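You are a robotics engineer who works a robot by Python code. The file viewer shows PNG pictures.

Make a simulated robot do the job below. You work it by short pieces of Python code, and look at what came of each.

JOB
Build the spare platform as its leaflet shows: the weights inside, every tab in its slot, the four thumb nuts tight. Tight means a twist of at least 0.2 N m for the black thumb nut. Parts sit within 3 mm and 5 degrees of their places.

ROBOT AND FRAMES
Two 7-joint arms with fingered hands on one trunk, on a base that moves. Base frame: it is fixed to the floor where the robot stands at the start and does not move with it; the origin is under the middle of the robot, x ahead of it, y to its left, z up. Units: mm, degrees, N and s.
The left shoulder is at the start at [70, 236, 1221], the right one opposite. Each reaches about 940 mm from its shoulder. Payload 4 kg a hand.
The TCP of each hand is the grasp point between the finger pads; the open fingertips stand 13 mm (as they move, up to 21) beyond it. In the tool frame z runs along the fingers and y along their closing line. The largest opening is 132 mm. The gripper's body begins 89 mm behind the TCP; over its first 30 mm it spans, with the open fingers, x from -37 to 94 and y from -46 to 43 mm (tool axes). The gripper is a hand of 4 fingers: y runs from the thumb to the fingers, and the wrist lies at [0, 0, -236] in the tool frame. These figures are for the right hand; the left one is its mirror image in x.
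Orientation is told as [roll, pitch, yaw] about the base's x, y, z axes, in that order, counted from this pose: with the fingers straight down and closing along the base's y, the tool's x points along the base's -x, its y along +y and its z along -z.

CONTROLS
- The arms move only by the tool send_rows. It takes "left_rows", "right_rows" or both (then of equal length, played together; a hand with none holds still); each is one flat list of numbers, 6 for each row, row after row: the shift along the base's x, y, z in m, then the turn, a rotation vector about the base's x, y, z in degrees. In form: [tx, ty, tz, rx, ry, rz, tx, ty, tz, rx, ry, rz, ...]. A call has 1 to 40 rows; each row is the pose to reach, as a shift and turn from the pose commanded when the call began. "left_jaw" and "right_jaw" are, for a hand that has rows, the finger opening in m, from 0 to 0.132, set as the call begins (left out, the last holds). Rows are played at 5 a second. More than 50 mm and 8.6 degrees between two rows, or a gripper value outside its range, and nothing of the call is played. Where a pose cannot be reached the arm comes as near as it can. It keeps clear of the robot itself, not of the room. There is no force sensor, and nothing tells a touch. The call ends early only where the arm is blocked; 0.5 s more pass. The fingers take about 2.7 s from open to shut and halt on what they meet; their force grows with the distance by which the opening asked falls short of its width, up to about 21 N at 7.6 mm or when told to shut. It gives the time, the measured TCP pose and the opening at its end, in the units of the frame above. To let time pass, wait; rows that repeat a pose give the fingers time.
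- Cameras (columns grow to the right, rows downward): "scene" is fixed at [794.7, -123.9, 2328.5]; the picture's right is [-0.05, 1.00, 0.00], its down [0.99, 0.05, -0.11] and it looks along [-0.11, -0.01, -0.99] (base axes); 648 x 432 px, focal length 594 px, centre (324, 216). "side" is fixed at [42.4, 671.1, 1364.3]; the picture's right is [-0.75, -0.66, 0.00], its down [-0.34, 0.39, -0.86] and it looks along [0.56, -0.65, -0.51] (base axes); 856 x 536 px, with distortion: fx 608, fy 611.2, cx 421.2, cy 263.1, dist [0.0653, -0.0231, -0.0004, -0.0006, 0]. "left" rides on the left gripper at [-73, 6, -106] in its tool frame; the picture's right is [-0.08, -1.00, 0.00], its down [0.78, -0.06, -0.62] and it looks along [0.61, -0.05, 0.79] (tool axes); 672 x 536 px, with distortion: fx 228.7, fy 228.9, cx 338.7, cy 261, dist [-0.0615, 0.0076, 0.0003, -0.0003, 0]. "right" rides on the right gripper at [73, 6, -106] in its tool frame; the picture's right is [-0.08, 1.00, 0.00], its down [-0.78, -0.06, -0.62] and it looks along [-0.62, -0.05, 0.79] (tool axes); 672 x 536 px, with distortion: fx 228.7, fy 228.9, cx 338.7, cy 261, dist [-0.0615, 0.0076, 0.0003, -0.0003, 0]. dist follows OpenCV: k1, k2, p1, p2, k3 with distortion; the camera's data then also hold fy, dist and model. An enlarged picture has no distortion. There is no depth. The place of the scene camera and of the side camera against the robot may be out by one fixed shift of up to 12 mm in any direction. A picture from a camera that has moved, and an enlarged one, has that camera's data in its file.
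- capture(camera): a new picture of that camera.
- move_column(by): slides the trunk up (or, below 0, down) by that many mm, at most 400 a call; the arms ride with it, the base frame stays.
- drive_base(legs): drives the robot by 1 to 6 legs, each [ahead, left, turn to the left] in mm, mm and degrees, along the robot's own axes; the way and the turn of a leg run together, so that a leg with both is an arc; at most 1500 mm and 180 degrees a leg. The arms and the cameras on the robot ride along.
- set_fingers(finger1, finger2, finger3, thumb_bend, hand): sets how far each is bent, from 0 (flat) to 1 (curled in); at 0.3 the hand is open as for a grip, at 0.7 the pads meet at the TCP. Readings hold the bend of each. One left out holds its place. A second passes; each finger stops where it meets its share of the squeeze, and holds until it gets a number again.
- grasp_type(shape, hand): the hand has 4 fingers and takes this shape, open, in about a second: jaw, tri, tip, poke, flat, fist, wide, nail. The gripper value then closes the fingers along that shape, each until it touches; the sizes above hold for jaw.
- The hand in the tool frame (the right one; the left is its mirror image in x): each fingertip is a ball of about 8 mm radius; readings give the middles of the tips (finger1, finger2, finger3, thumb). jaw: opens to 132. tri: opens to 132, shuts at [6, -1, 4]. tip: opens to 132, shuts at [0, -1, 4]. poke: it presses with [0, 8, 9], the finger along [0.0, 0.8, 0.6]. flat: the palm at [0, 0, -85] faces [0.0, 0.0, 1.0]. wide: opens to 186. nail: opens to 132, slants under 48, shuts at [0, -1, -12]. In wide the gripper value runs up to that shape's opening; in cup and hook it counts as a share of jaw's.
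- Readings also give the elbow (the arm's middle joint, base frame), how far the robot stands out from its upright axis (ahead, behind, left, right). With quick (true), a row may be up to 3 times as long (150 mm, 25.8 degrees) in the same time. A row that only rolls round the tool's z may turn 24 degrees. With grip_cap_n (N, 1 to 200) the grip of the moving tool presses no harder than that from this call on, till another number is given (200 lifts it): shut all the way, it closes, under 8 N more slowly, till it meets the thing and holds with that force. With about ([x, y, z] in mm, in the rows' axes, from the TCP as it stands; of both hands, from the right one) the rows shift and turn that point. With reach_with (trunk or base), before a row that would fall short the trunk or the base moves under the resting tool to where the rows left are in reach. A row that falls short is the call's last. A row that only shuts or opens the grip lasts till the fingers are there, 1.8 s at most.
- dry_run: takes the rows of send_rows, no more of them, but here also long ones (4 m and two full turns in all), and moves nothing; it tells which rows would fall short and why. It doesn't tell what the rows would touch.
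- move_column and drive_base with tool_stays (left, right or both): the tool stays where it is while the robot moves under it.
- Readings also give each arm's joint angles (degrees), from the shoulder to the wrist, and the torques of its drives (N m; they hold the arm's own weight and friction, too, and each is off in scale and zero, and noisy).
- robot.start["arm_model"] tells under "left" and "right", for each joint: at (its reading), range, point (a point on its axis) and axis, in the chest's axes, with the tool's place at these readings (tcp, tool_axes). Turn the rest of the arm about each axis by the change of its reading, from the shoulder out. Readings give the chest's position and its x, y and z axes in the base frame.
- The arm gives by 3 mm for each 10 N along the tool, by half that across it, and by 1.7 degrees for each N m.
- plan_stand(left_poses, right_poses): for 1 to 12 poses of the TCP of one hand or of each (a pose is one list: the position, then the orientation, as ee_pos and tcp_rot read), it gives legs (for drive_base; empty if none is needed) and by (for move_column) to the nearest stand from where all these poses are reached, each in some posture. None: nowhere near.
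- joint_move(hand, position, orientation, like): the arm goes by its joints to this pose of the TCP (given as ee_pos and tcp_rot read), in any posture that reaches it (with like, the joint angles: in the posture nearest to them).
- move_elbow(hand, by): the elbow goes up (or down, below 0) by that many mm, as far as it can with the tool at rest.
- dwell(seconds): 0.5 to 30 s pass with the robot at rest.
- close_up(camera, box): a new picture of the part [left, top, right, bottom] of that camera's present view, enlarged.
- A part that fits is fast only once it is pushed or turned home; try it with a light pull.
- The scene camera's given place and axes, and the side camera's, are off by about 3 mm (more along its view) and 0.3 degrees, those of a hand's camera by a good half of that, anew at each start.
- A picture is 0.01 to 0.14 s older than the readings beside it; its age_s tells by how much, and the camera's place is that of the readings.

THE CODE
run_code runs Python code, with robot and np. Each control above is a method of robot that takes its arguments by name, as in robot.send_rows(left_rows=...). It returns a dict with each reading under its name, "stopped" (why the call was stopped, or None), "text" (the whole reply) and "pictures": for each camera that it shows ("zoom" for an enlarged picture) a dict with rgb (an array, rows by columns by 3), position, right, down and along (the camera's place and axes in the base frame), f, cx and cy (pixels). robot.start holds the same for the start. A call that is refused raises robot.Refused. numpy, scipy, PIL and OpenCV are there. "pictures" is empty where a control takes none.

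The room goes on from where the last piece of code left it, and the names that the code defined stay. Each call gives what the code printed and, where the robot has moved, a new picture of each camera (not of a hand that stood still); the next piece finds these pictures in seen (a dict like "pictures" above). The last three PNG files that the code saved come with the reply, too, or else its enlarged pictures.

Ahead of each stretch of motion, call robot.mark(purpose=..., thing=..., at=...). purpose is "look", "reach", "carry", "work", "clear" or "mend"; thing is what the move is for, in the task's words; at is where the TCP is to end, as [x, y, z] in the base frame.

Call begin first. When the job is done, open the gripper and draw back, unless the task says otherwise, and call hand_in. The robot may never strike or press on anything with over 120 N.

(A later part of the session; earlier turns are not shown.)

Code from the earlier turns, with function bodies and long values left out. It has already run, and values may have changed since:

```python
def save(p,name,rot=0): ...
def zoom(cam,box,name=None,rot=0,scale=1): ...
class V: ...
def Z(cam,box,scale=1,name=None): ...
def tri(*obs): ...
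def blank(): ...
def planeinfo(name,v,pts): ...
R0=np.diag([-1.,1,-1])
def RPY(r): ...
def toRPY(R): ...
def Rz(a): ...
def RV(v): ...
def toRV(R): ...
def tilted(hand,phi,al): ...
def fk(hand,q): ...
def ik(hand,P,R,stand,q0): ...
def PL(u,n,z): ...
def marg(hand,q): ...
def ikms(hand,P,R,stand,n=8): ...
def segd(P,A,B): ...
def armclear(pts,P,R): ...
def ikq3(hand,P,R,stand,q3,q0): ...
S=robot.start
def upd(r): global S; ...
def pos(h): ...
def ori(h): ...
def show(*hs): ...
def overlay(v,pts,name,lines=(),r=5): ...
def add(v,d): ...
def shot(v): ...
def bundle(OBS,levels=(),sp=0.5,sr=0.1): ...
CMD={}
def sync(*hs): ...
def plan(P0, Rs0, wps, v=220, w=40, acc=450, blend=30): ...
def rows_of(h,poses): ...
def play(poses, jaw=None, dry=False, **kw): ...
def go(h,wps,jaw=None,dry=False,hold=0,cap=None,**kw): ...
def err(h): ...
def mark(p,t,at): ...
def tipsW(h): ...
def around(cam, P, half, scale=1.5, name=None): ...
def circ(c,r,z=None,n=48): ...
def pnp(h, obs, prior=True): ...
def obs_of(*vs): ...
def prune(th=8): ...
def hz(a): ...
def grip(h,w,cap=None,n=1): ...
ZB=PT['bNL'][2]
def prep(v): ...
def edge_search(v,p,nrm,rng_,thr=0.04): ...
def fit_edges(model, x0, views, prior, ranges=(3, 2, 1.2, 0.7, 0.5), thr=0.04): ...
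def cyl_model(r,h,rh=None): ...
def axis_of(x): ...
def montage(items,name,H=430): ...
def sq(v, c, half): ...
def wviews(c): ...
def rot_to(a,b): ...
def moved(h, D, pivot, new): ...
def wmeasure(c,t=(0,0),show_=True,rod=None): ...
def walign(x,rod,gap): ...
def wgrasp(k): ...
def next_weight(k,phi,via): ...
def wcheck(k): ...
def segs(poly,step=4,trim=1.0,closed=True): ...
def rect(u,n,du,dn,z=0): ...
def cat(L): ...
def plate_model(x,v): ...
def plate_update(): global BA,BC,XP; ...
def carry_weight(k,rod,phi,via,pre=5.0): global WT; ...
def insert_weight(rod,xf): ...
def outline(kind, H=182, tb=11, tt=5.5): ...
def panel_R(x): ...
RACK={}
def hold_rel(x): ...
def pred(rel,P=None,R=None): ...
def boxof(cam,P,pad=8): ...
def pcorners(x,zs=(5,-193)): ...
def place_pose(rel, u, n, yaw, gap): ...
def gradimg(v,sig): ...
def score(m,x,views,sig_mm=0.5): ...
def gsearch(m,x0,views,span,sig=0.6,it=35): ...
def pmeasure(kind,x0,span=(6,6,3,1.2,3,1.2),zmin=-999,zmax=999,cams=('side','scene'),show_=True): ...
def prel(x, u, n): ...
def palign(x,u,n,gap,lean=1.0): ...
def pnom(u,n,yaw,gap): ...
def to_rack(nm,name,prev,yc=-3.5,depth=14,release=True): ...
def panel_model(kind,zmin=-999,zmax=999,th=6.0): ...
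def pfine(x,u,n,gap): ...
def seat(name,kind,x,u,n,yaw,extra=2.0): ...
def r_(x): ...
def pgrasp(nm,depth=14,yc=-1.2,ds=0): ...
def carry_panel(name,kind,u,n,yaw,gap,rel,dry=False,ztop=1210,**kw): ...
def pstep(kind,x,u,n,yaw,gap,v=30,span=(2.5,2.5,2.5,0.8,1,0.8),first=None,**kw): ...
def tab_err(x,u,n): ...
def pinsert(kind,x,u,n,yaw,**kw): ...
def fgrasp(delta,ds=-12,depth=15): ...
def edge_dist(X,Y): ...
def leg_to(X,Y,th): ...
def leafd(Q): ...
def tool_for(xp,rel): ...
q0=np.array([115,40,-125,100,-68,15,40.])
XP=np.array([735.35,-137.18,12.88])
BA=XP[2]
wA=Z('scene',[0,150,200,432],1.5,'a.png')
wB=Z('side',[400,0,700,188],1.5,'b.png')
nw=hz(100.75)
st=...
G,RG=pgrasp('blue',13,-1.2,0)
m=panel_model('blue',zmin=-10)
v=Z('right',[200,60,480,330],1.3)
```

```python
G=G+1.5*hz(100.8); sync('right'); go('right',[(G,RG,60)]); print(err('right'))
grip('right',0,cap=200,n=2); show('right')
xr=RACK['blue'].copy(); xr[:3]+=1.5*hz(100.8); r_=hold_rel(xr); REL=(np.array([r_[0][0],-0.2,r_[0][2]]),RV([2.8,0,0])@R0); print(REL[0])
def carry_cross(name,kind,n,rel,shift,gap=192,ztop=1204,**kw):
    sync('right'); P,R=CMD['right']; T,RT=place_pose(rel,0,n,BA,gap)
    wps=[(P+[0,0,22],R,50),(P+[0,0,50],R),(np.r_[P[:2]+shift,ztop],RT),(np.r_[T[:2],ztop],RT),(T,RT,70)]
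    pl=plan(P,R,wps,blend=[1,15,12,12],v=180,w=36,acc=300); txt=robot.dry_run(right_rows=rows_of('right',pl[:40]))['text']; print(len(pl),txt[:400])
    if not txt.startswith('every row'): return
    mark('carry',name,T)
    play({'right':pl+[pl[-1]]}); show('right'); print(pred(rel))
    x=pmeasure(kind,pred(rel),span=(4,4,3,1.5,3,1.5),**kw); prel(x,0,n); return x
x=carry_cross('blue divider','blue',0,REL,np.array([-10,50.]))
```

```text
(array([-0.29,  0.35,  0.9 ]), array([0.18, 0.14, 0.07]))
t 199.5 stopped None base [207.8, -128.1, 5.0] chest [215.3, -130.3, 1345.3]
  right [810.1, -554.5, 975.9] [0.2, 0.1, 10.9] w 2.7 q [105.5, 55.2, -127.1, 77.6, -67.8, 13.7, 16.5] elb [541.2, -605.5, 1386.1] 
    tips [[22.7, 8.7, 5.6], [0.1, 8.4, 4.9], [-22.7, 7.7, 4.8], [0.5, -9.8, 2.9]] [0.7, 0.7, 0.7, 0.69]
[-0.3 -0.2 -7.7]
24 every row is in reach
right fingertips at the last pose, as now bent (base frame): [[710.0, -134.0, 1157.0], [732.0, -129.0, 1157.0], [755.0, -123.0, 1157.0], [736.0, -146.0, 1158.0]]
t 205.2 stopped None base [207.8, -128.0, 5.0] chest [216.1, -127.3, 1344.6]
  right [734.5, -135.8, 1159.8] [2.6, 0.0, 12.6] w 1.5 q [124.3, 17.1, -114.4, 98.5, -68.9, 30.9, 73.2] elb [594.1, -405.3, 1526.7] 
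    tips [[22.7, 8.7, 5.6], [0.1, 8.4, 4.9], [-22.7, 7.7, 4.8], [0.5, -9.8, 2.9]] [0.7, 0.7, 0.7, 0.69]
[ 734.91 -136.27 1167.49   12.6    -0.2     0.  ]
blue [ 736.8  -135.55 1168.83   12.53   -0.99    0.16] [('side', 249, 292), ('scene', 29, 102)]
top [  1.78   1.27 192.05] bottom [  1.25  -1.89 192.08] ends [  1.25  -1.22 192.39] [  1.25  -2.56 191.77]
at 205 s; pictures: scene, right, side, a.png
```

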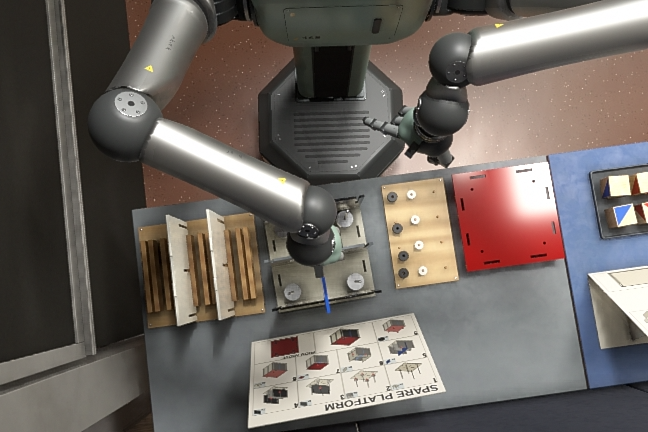

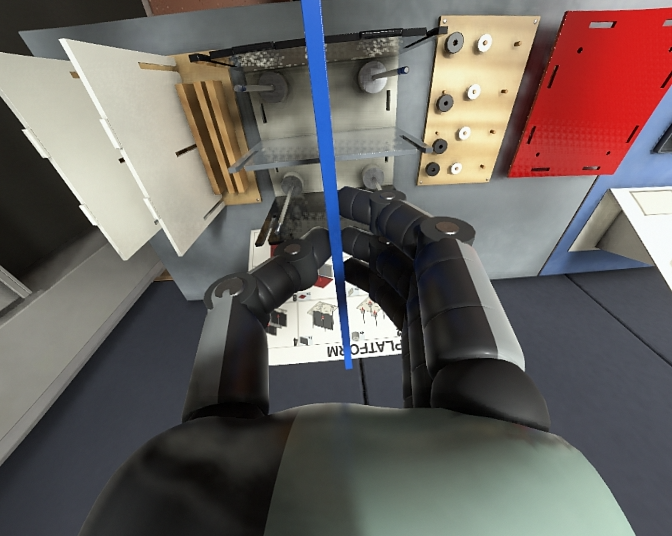

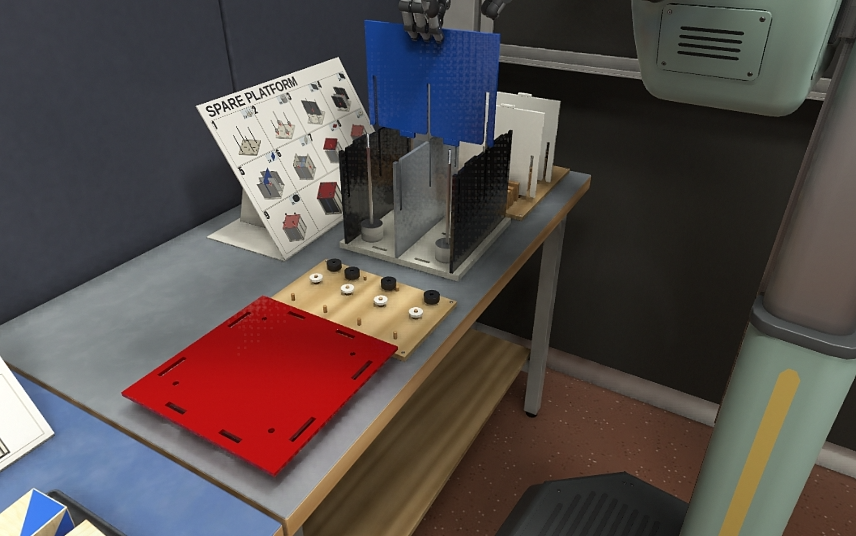

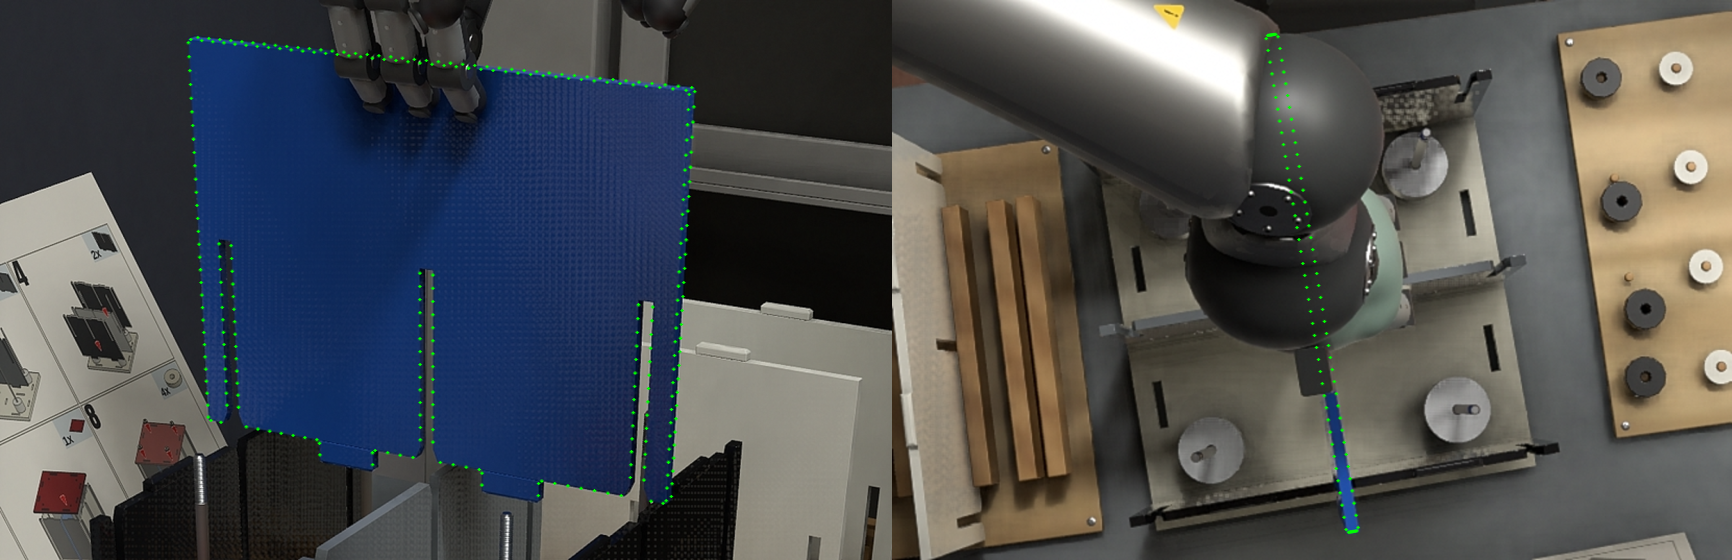

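```python
mark('carry','blue divider',pos('right')-[0,0,170])
T=palign(x,0,0,186); go('right',[(*T,15)],w=5,acc=120,hold=1)
x=pmeasure('blue',pnom(0,0,0,186),span=(2.5,2.5,2.5,0.8,1,0.8),show_=False); prel(x,0,0)
e=tab_err(x,0,0)
if np.abs(e[:2]).max()<2:
    T=pfine(x,0,0,183); go('right',[(*T,10),(T[0]-[0,0,14],T[1],20),(T[0]-[0,0,83],T[1],60)],acc=150,blend=1,hold=1); show('right'); print(err('right'))
    x=pmeasure('blue',pnom(0,0,0,100),span=(3,3,4,0.8,1.2,1),zmin=-120); prel(x,0,0)
```

```text
blue [ 734.71 -138.   1163.09   12.92   -0.61    0.11] [('side', 245, 292), ('scene', 38, 102)]
top [ -0.8   -0.65 186.3 ] bottom [ -1.16  -2.6  186.32] ends [ -1.16  -2.68 186.53] [ -1.16  -2.53 186.1 ]
at 206 s; pictures: scene, right, side, 505_zoom.png, 507_zoom.png
```

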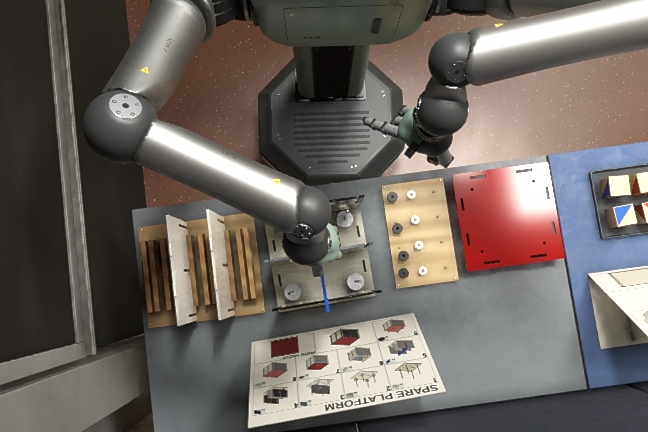

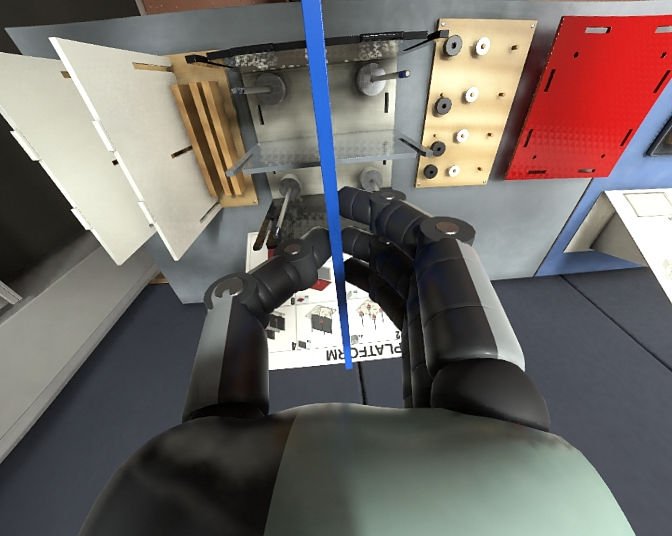

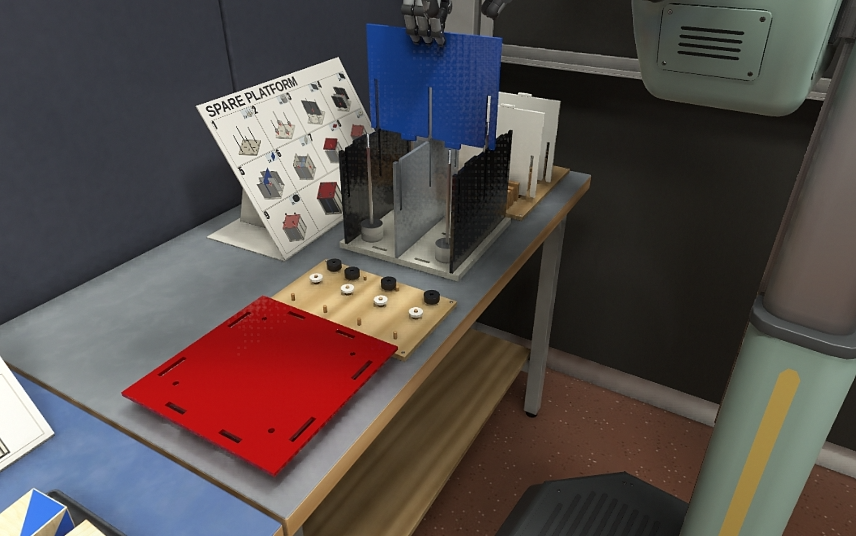

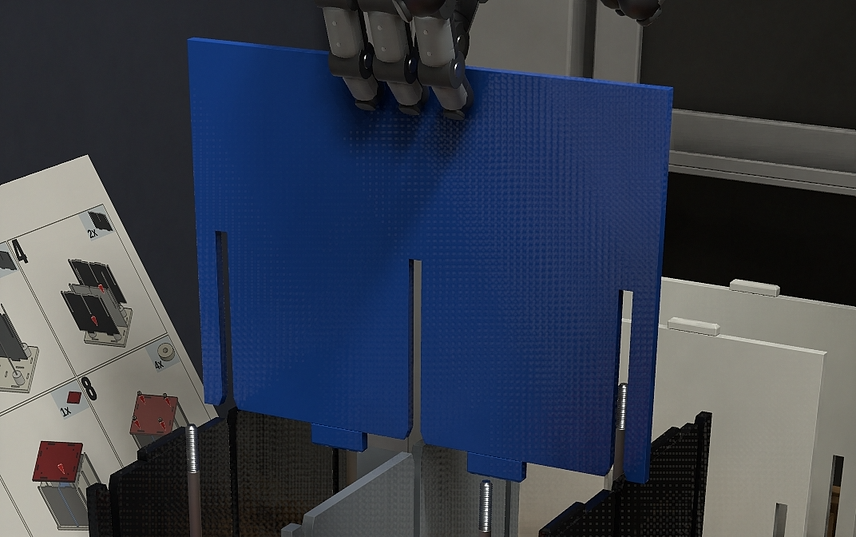

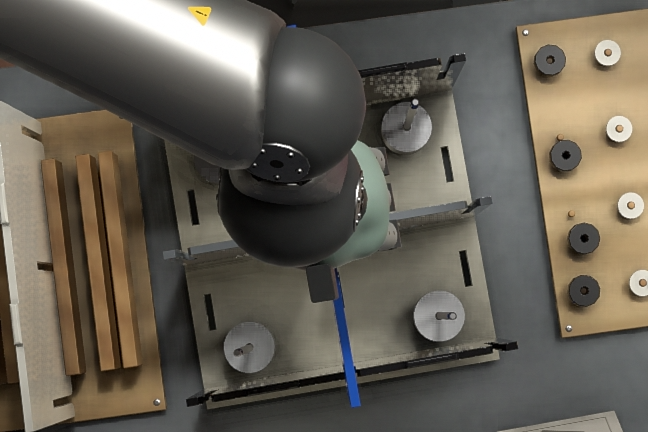

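```python
def ptop(x,u,n,gap,k=1.3):
    yaw=BA+round((x[3]-BA)/90)*90; D=Rz(yaw)@RV([x[4]*(1-k),0,0])@panel_R(x).T
    return moved('right',D,x[:3],PL(u,n,ZB+182+gap))
T=ptop(x,0,0,184); go('right',[(*T,10),(T[0]-[0,0,14],T[1],20),(T[0]-[0,0,84],T[1],60)],w=4,acc=150,blend=1,hold=1); show('right'); print(err('right'))
x=pmeasure('blue',pnom(0,0,0,100),span=(3,3,4,0.8,1.2,1),zmin=-140); prel(x,0,0)
```

```text
t 209.0 stopped None base [207.8, -128.1, 5.0] chest [216.2, -127.5, 1345.1]
  right [733.6, -137.9, 1070.3] [4.3, 0.0, 13.0] w 1.8 q [115.0, 18.4, -117.6, 101.0, -62.2, 20.7, 74.4] elb [621.2, -415.5, 1471.8] 
    tips [[22.7, 8.7, 5.6], [0.1, 8.4, 4.9], [-22.8, 7.2, 4.9], [0.5, -9.8, 2.9]] [0.7, 0.7, 0.7, 0.69]
(array([-0.49, -0.66,  1.56]), array([-0.35,  0.21, -0.18]))
blue [ 734.82 -137.26 1077.65   12.63   -0.54   -0.16] [('side', 146, 201), ('scene', 39, 102)]
top [ -0.53   0.04 100.87] bottom [ -0.02  -1.67 100.87] ends [ -0.02  -1.2  100.56] [ -0.02  -2.14 101.19]
at 209 s; pictures: scene, right, side, a.png
```

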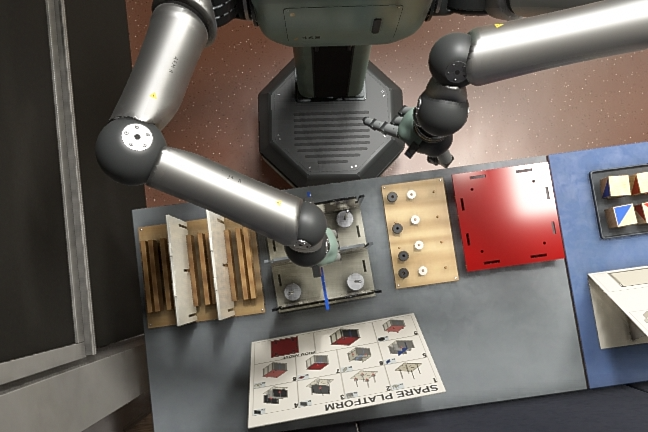

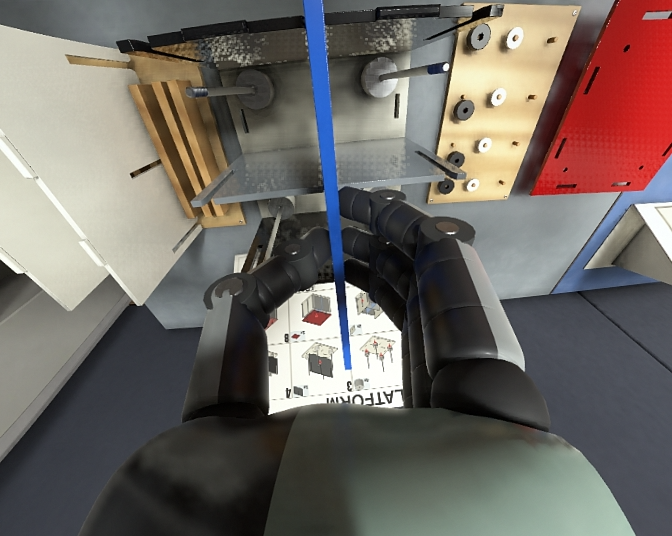

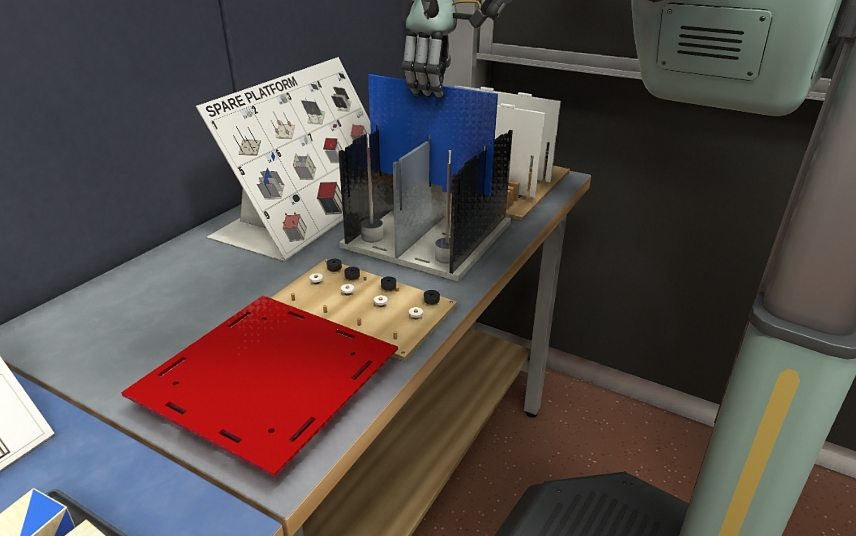

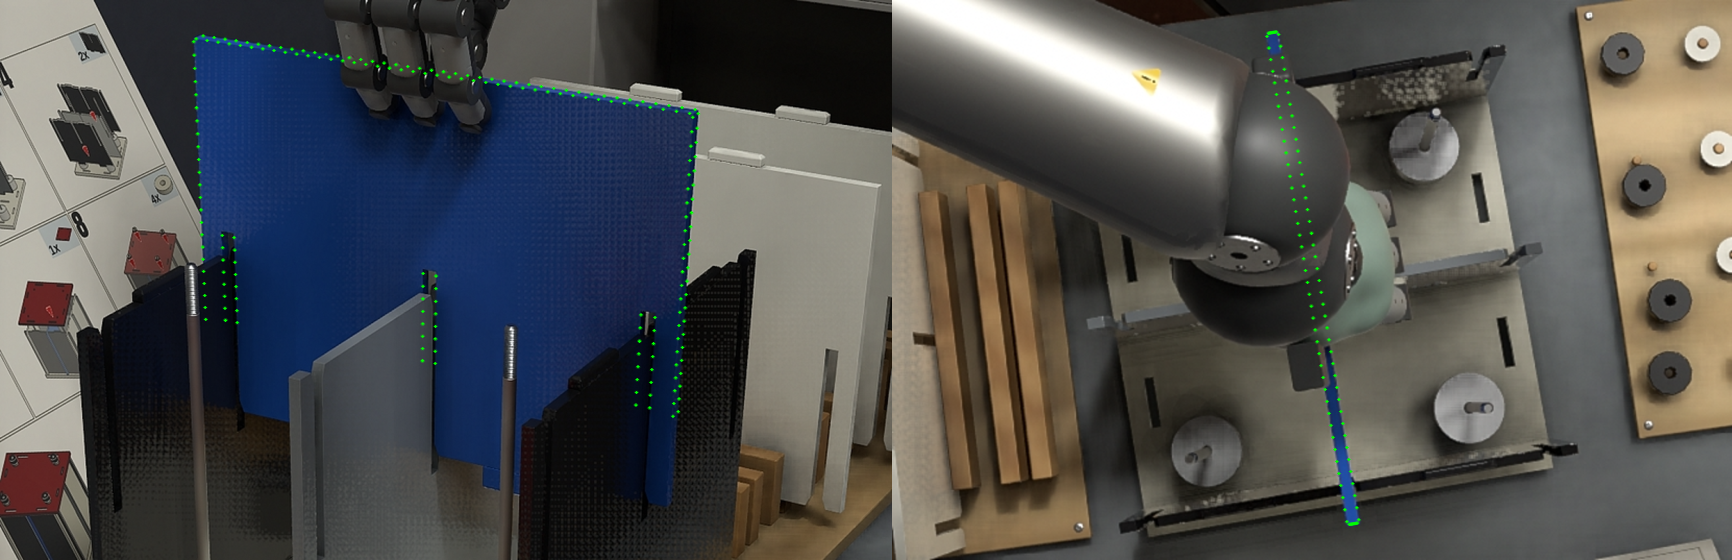

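```python
P,R=CMD['right']; R2=Rz(0.2)@R; d=0.5*hz(BA+90)+0.3*hz(BA)
go('right',[(P+d-[0,0,5],R2,20),(P+d-[0,0,20],R2,20),(P+d-[0,0,77],R2,50)],acc=150,blend=1,hold=1); show('right'); print(err('right'))
x=pmeasure('blue',pnom(0,0,0,24),span=(3,3,6,0.8,1,1),zmin=-60); prel(x,0,0); plate_x=XP.copy()
```

```text
t 211.9 stopped None base [207.8, -128.1, 5.0] chest [215.3, -128.3, 1342.7]
  right [734.4, -137.6, 992.7] [4.3, 0.0, 13.0] w 1.8 q [107.5, 16.6, -121.6, 98.6, -57.1, 13.8, 73.6] elb [635.8, -402.1, 1427.9] 
    tips [[22.7, 8.7, 5.6], [0.1, 8.4, 4.9], [-22.8, 7.2, 4.9], [0.5, -9.8, 2.9]] [0.7, 0.7, 0.7, 0.69]
(array([ 0.13, -0.91,  0.96]), array([-0.35,  0.21, -0.38]))
blue [ 735.43 -136.83  999.94   12.89   -1.84   -0.05] [('side', 75, 114), ('scene', 48, 102)]
top [ 0.16  0.33 23.16] bottom [ 0.33 -5.53 23.25] ends [ 0.33 -5.55 23.15] [ 0.33 -5.5  23.36]
at 212 s; pictures: scene, right, side, a.png
```

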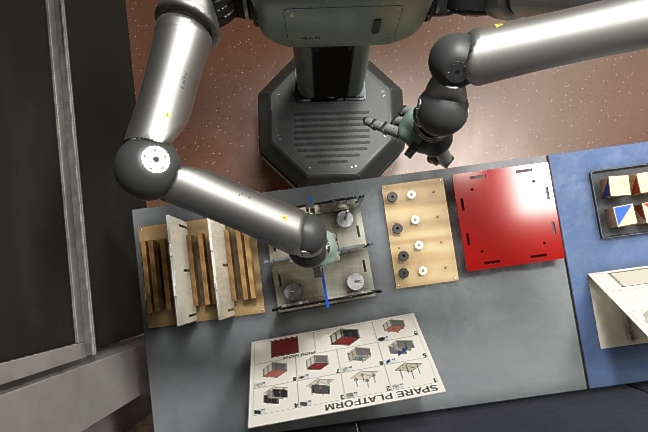

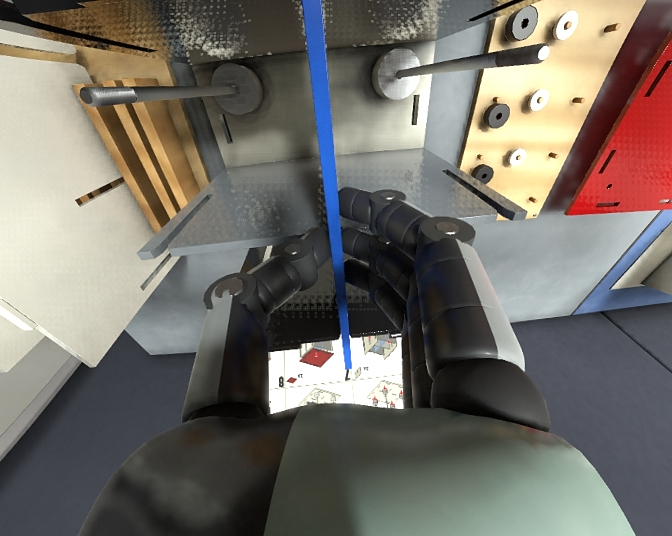

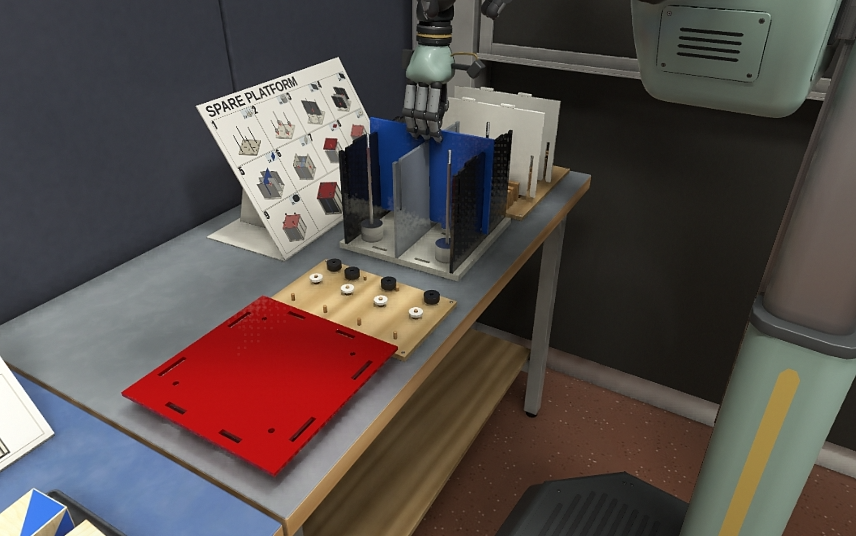

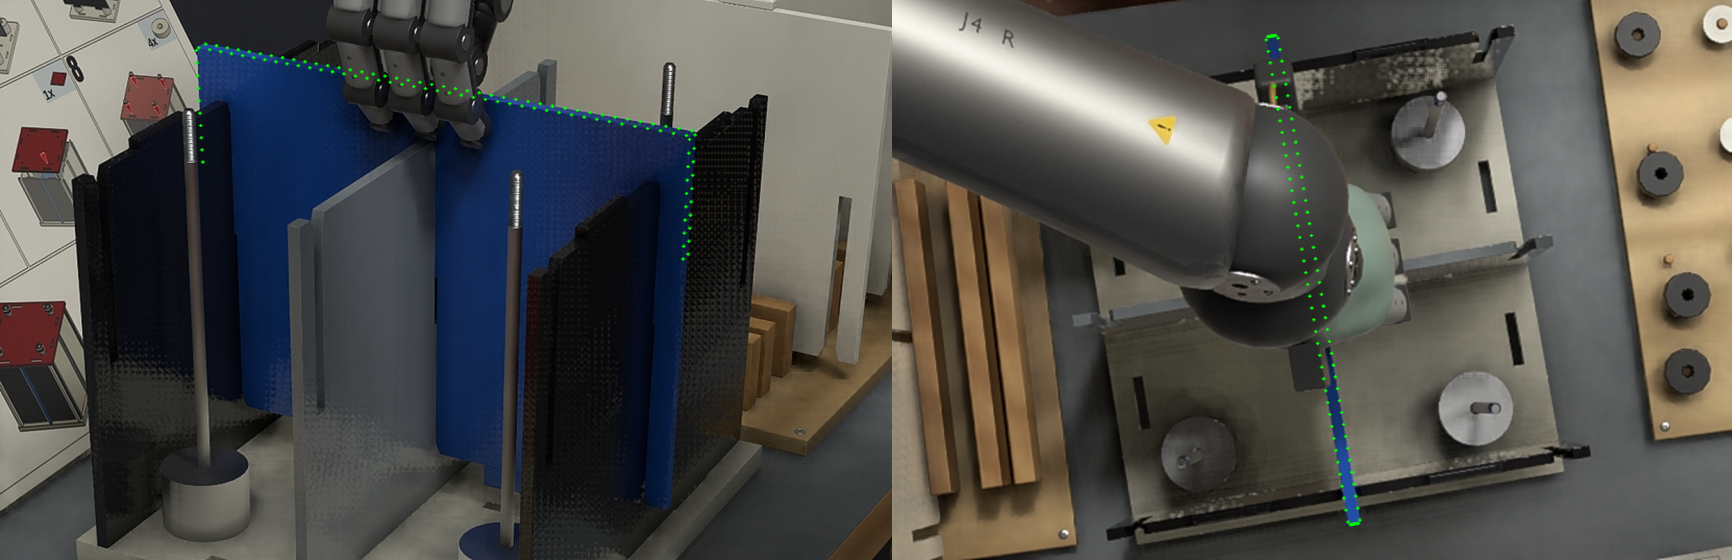

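```python
x2=pmeasure('blue',np.r_[x[:4],0,0],span=(0.5,0.5,0.5,0.2,1.2,0.2),show_=False); prel(x2,0,0)
v=around('side',PL(-45,0,ZB+15),24,1); xx=np.r_[x[:4],0,0]; overlay(v,panel_model('blue')(xx,v)[0],'b.png',r=0)
```

```text
blue [ 735.03 -136.92  999.9    12.86   -0.24   -0.02] [('side', 162, 292), ('scene', 30, 102)]
top [-0.26  0.33 23.12] bottom [-0.18 -0.43 23.12] ends [-0.18 -0.39 23.08] [-0.18 -0.48 23.17]
at 212 s; pictures: b.png
```

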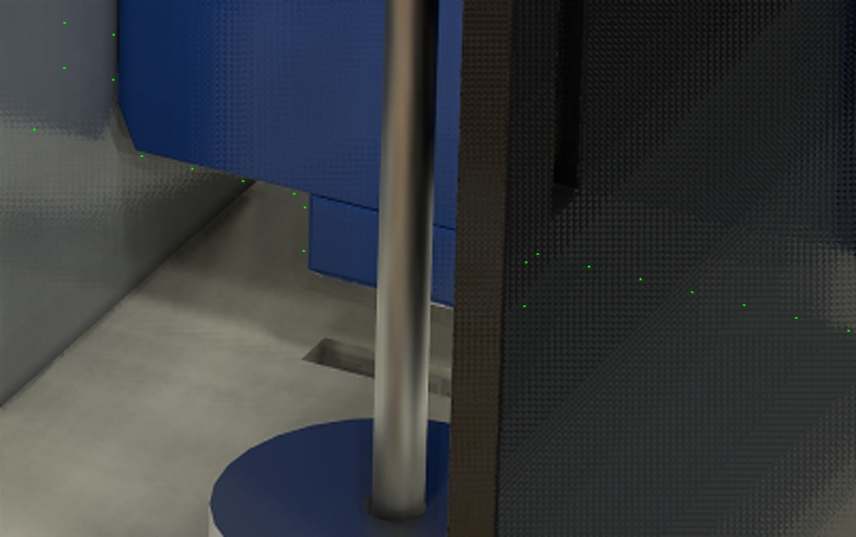

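```python
mark('work','blue divider',pos('right')); grip('right',0,cap=1.5,n=5); show('right')
def pz(kind,n,g0=10,zmin=-40):
    x=pmeasure(kind,pnom(0,n,0,g0),span=(1.5,1.5,g0+4,0.5,0.1,1.2),zmin=zmin,show_=False); R=panel_R(x)
    print('over seat: middle %.1f near %.1f far %.1f'%tuple(x[2]+R[2,0]*s_-ZB-182 for s_ in(0,-125,125))); return x
x=pz('blue',0); blank()
```

```text
t 213.4 stopped None base [207.8, -128.0, 5.0] chest [215.0, -128.2, 1342.7]
  right [733.9, -137.3, 993.2] [4.3, 0.0, 13.0] w 2.8 q [107.5, 16.5, -121.6, 98.7, -57.1, 13.8, 73.7] elb [635.8, -402.1, 1427.9] 
    tips [[23.1, 8.3, 4.7], [0.0, 8.7, 4.9], [-23.0, 8.0, 4.8], [0.0, -11.8, 4.5]] [0.7, 0.69, 0.7, 0.68]
blue [ 734.93 -136.77  999.37   12.94   -1.46   -0.06] [('side', 73, 105), ('scene', 52, 102)]
over seat: middle 22.6 near 22.5 far 22.7
at 213 s; pictures: scene, side, z.png
```

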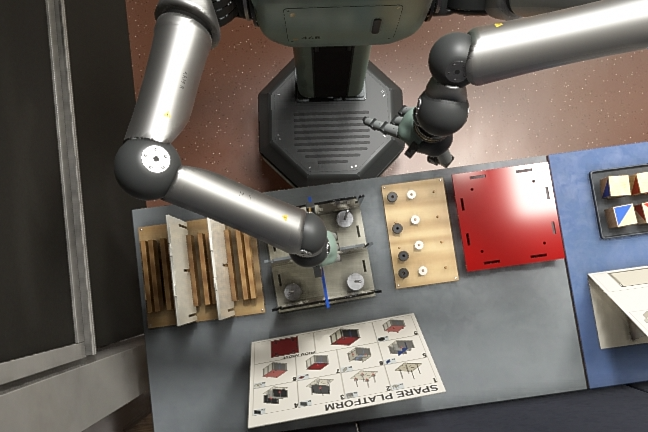

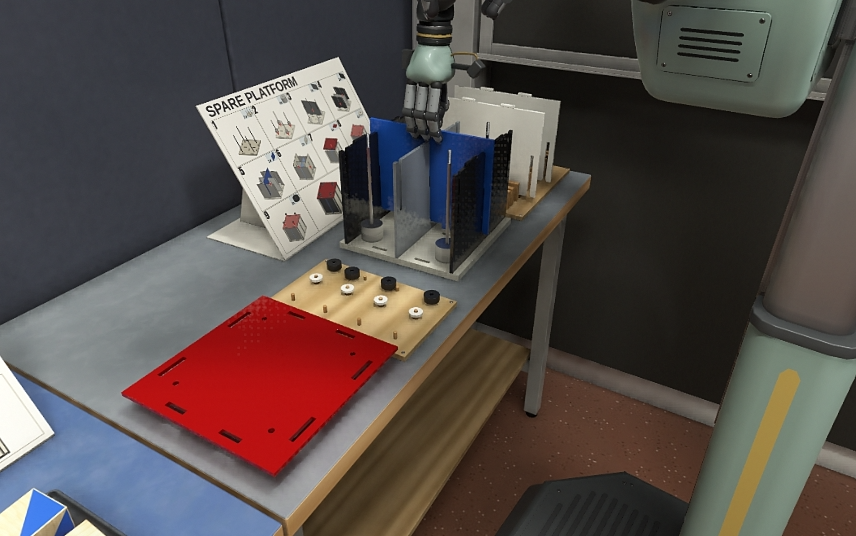

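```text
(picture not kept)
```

```python
grip('right',12,n=1); show('right'); x=pz('blue',0)
v=around('side',PL(0,0,ZB+90),75,1.2,'b.png')
```

```text
t 214.7 stopped None base [207.8, -128.0, 5.0] chest [215.4, -126.9, 1342.7]
  right [733.9, -137.4, 993.1] [4.3, -0.1, 13.0] w 11.9 q [107.5, 16.6, -121.6, 98.6, -57.1, 13.8, 73.6] elb [635.8, -402.1, 1427.9] 
    tips [[23.3, 12.9, 5.2], [0.3, 13.3, 5.8], [-22.2, 13.1, 5.5], [-0.6, -17.2, 3.0]] [0.67, 0.67, 0.67, 0.65]
blue [ 735.36 -136.76  977.36   12.75   -0.88    0.14] [('side', 75, 105), ('scene', 34, 102)]
over seat: middle 0.6 near 0.9 far 0.3
at 215 s; pictures: scene, right, side, b.png
```

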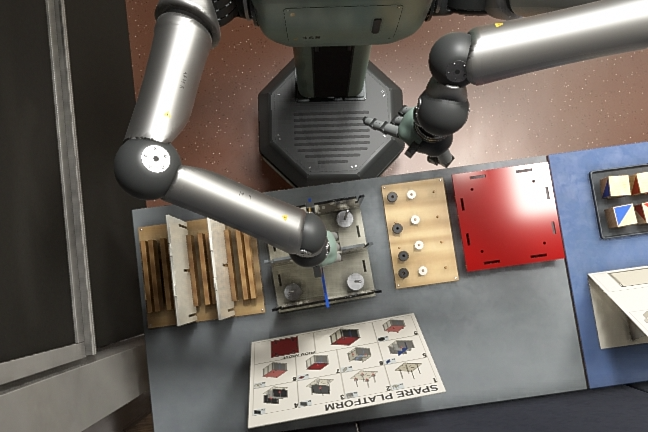

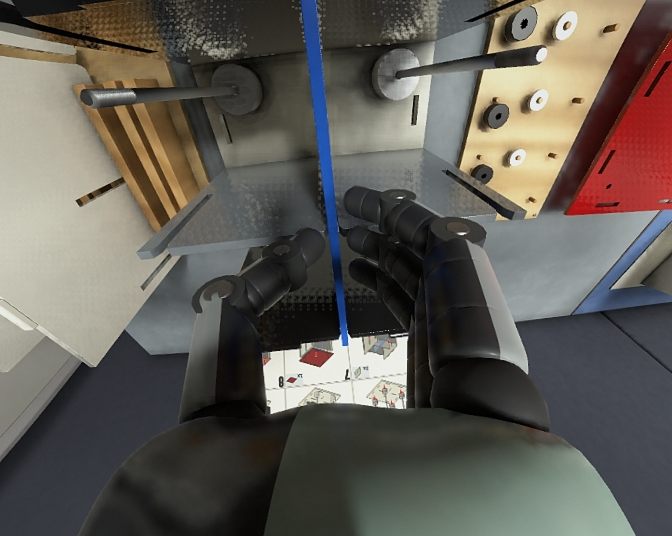

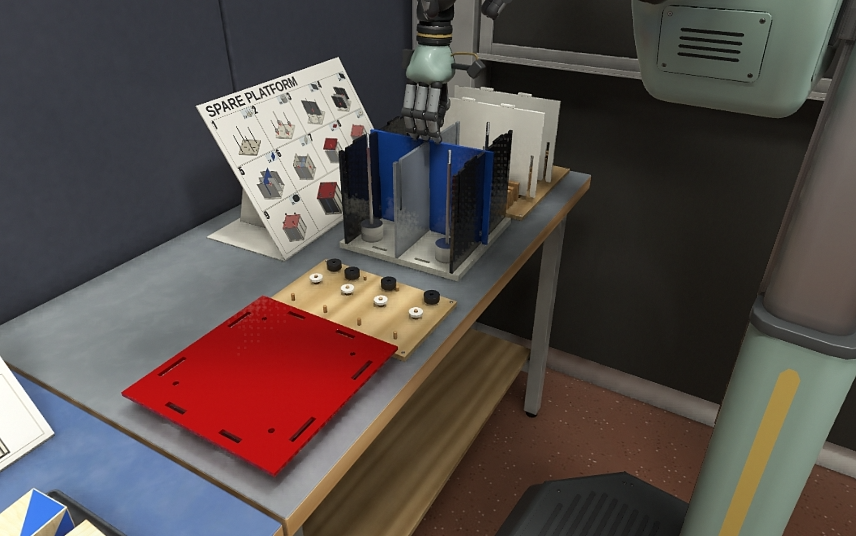

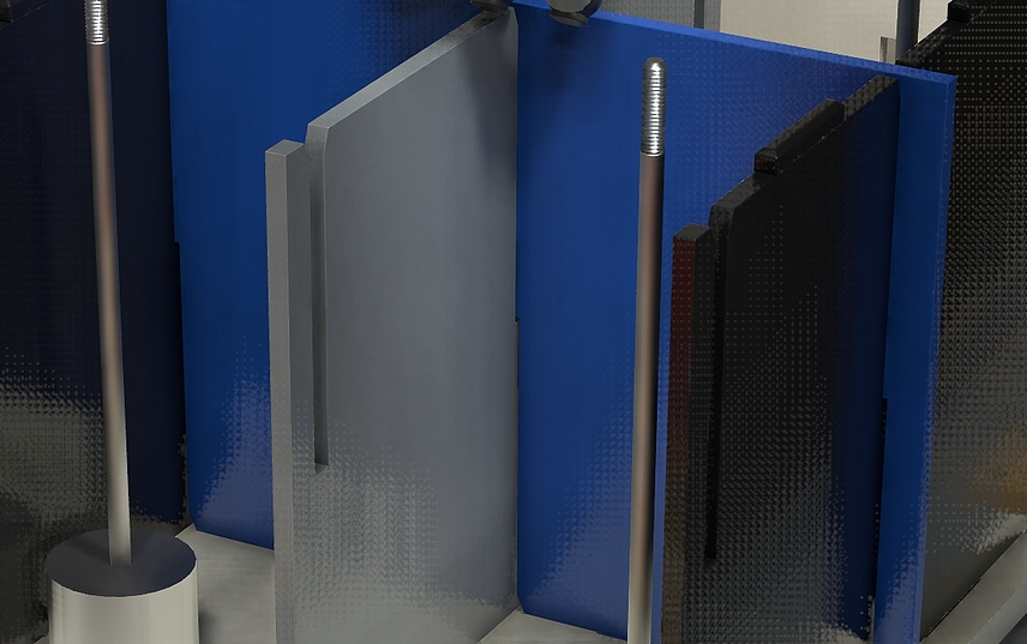

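```python
v=around('side',PL(-125,0,ZB+5),16,0.7,'b.png'); v=around('side',PL(-118,0,ZB+180),16,0.7,'c.png')
RACK['cream1']=np.array([775.2,-371.5,983.6,10.87,0,0]); RACK['cream2']=np.array([793.0,-462.5,983.6,10.83,0,0])
def to_cream(nm):
    sync('right'); P,R=CMD['right']; G,RG=pgrasp(nm,13,-1.2,0); mark('reach','cream wall',G)
    go('right',[(np.r_[P[:2],1040],R,110),(np.r_[G[:2],1040],RG),(G+[0,0,26],RG,80)],blend=[22,18],jaw=20,cap=200,hold=1)
    m=panel_model('cream',zmin=-1); v=Z('right',[240,20,440,300],1); xr,info=fit_edges(m,RACK[nm],[v],np.array([0.1,3,0.1,0.1,0.01,0.01]),ranges=(2.5,1.5,0.8)); print(xr-RACK[nm],info)
    overlay(v,m(xr,v)[0],'a.png',r=0); return xr
xr=to_cream('cream1'); show('right')
```

```text
[-0.    0.95 -0.02 -0.02  0.   -0.  ] [('right', 29, 64)]
t 218.2 stopped None base [207.8, -128.1, 5.0] chest [215.5, -129.0, 1343.1]
  right [774.8, -370.0, 1000.1] [0.0, -0.2, 11.1] w 18.7 q [110.9, 43.3, -127.1, 99.8, -65.3, 10.8, 47.9] elb [579.6, -554.4, 1426.2] 
    tips [[23.4, 17.3, 5.4], [-0.3, 18.5, 5.2], [-22.9, 18.8, 6.1], [-0.1, -20.0, 3.6]] [0.64, 0.64, 0.64, 0.64]
at 218 s; pictures: scene, right, side, b.png, c.png, a.png
```

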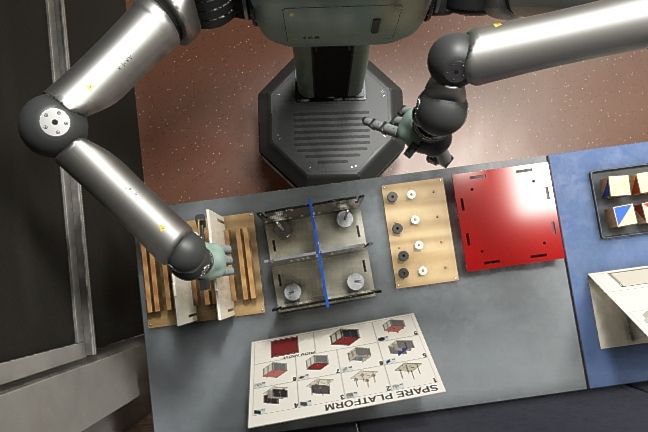

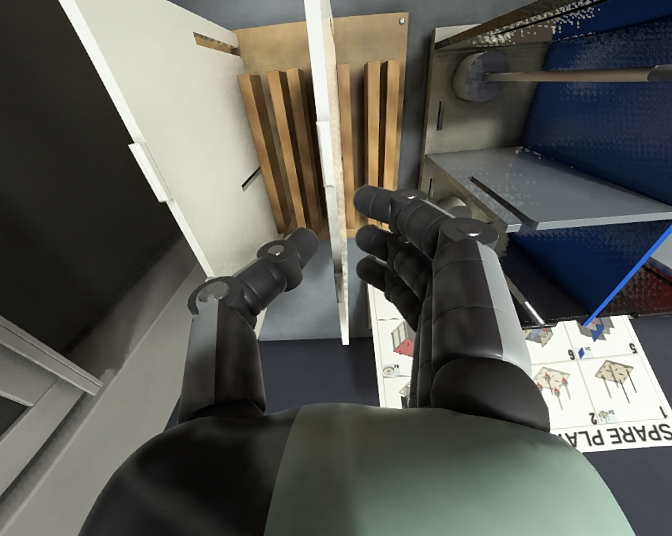

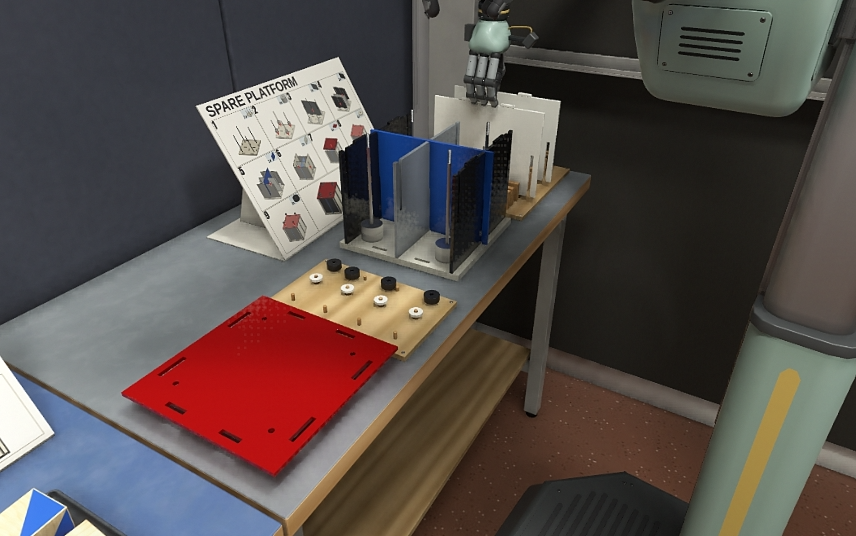

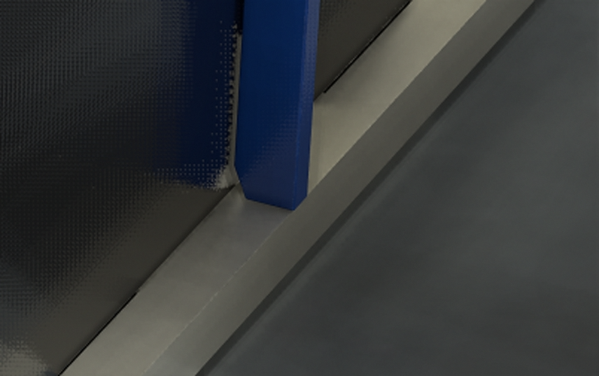

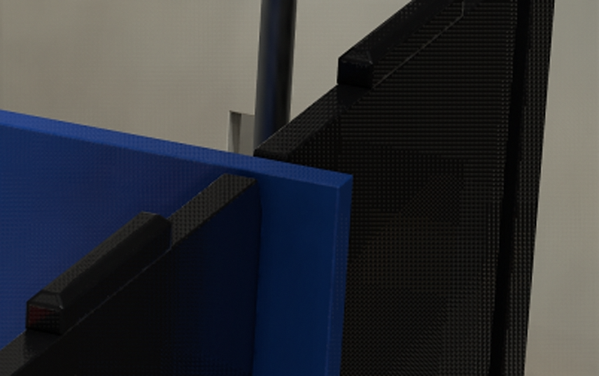

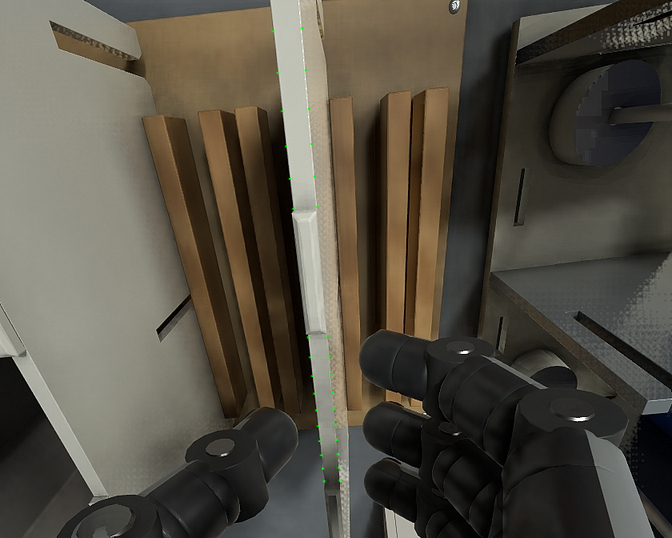

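```python
def take_cream(nm,xr):
    RACK[nm]=np.r_[xr[:4],0,0]; G,RG=pgrasp(nm,13,-1.2,0); sync('right'); go('right',[(G,RG,60)]); print(err('right'))
    grip('right',0,cap=200,n=2); show('right')
    r_=hold_rel(RACK[nm]); return (np.array([r_[0][0],-0.2,r_[0][2]]),RV([4.0,0,0])@R0)
REL=take_cream('cream1',xr); print(REL[0])
x=carry_cross('cream wall','cream',-110,REL,np.array([-3,15.]),ztop=1182,gap=190)
```

```text
(array([-0.77,  0.77, -0.38]), array([ 0.14, -0.18, -0.15]))
t 220.8 stopped None base [207.8, -128.1, 5.0] chest [215.7, -129.0, 1343.2]
  right [774.0, -368.5, 974.5] [0.1, 0.0, 10.8] w 0.0 q [105.9, 43.6, -124.4, 97.9, -65.2, 8.1, 47.0] elb [582.5, -553.6, 1400.0] 
    tips [[23.5, 7.6, 4.9], [0.3, 7.0, 5.3], [-23.3, 7.4, 6.3], [-0.4, -10.7, 3.5]] [0.7, 0.7, 0.7, 0.7]
[-0.79 -0.2  -9.08]
15 every row is in reach
right fingertips at the last pose, as now bent (base frame): [[735.0, -241.0, 1154.0], [758.0, -237.0, 1153.0], [780.0, -231.0, 1153.0], [762.0, -255.0, 1153.0]]
t 224.7 stopped None base [207.8, -128.1, 5.0] chest [215.9, -128.5, 1343.5]
  right [759.9, -243.8, 1158.7] [4.1, -0.1, 12.9] w 0.0 q [126.9, 31.0, -120.6, 101.5, -69.9, 30.3, 60.3] elb [571.7, -490.5, 1518.5] 
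    tips [[23.5, 7.6, 4.9], [-0.1, 7.9, 5.9], [-23.3, 7.4, 6.3], [0.1, -10.4, 3.4]] [0.7, 0.7, 0.7, 0.69]
[ 760.85 -244.45 1167.74   12.9     0.1    -0.1 ]
cream [ 759.74 -244.82 1169.07   12.28   -0.18    0.42] [('side', 215, 272), ('scene', 123, 260)]
top [ -0.22  -0.37 192.29] bottom [ -1.57  -0.91 192.3 ] ends [ -1.56   0.23 193.11] [ -1.58  -2.06 191.48]
at 225 s; pictures: scene, right, side, a.png
```

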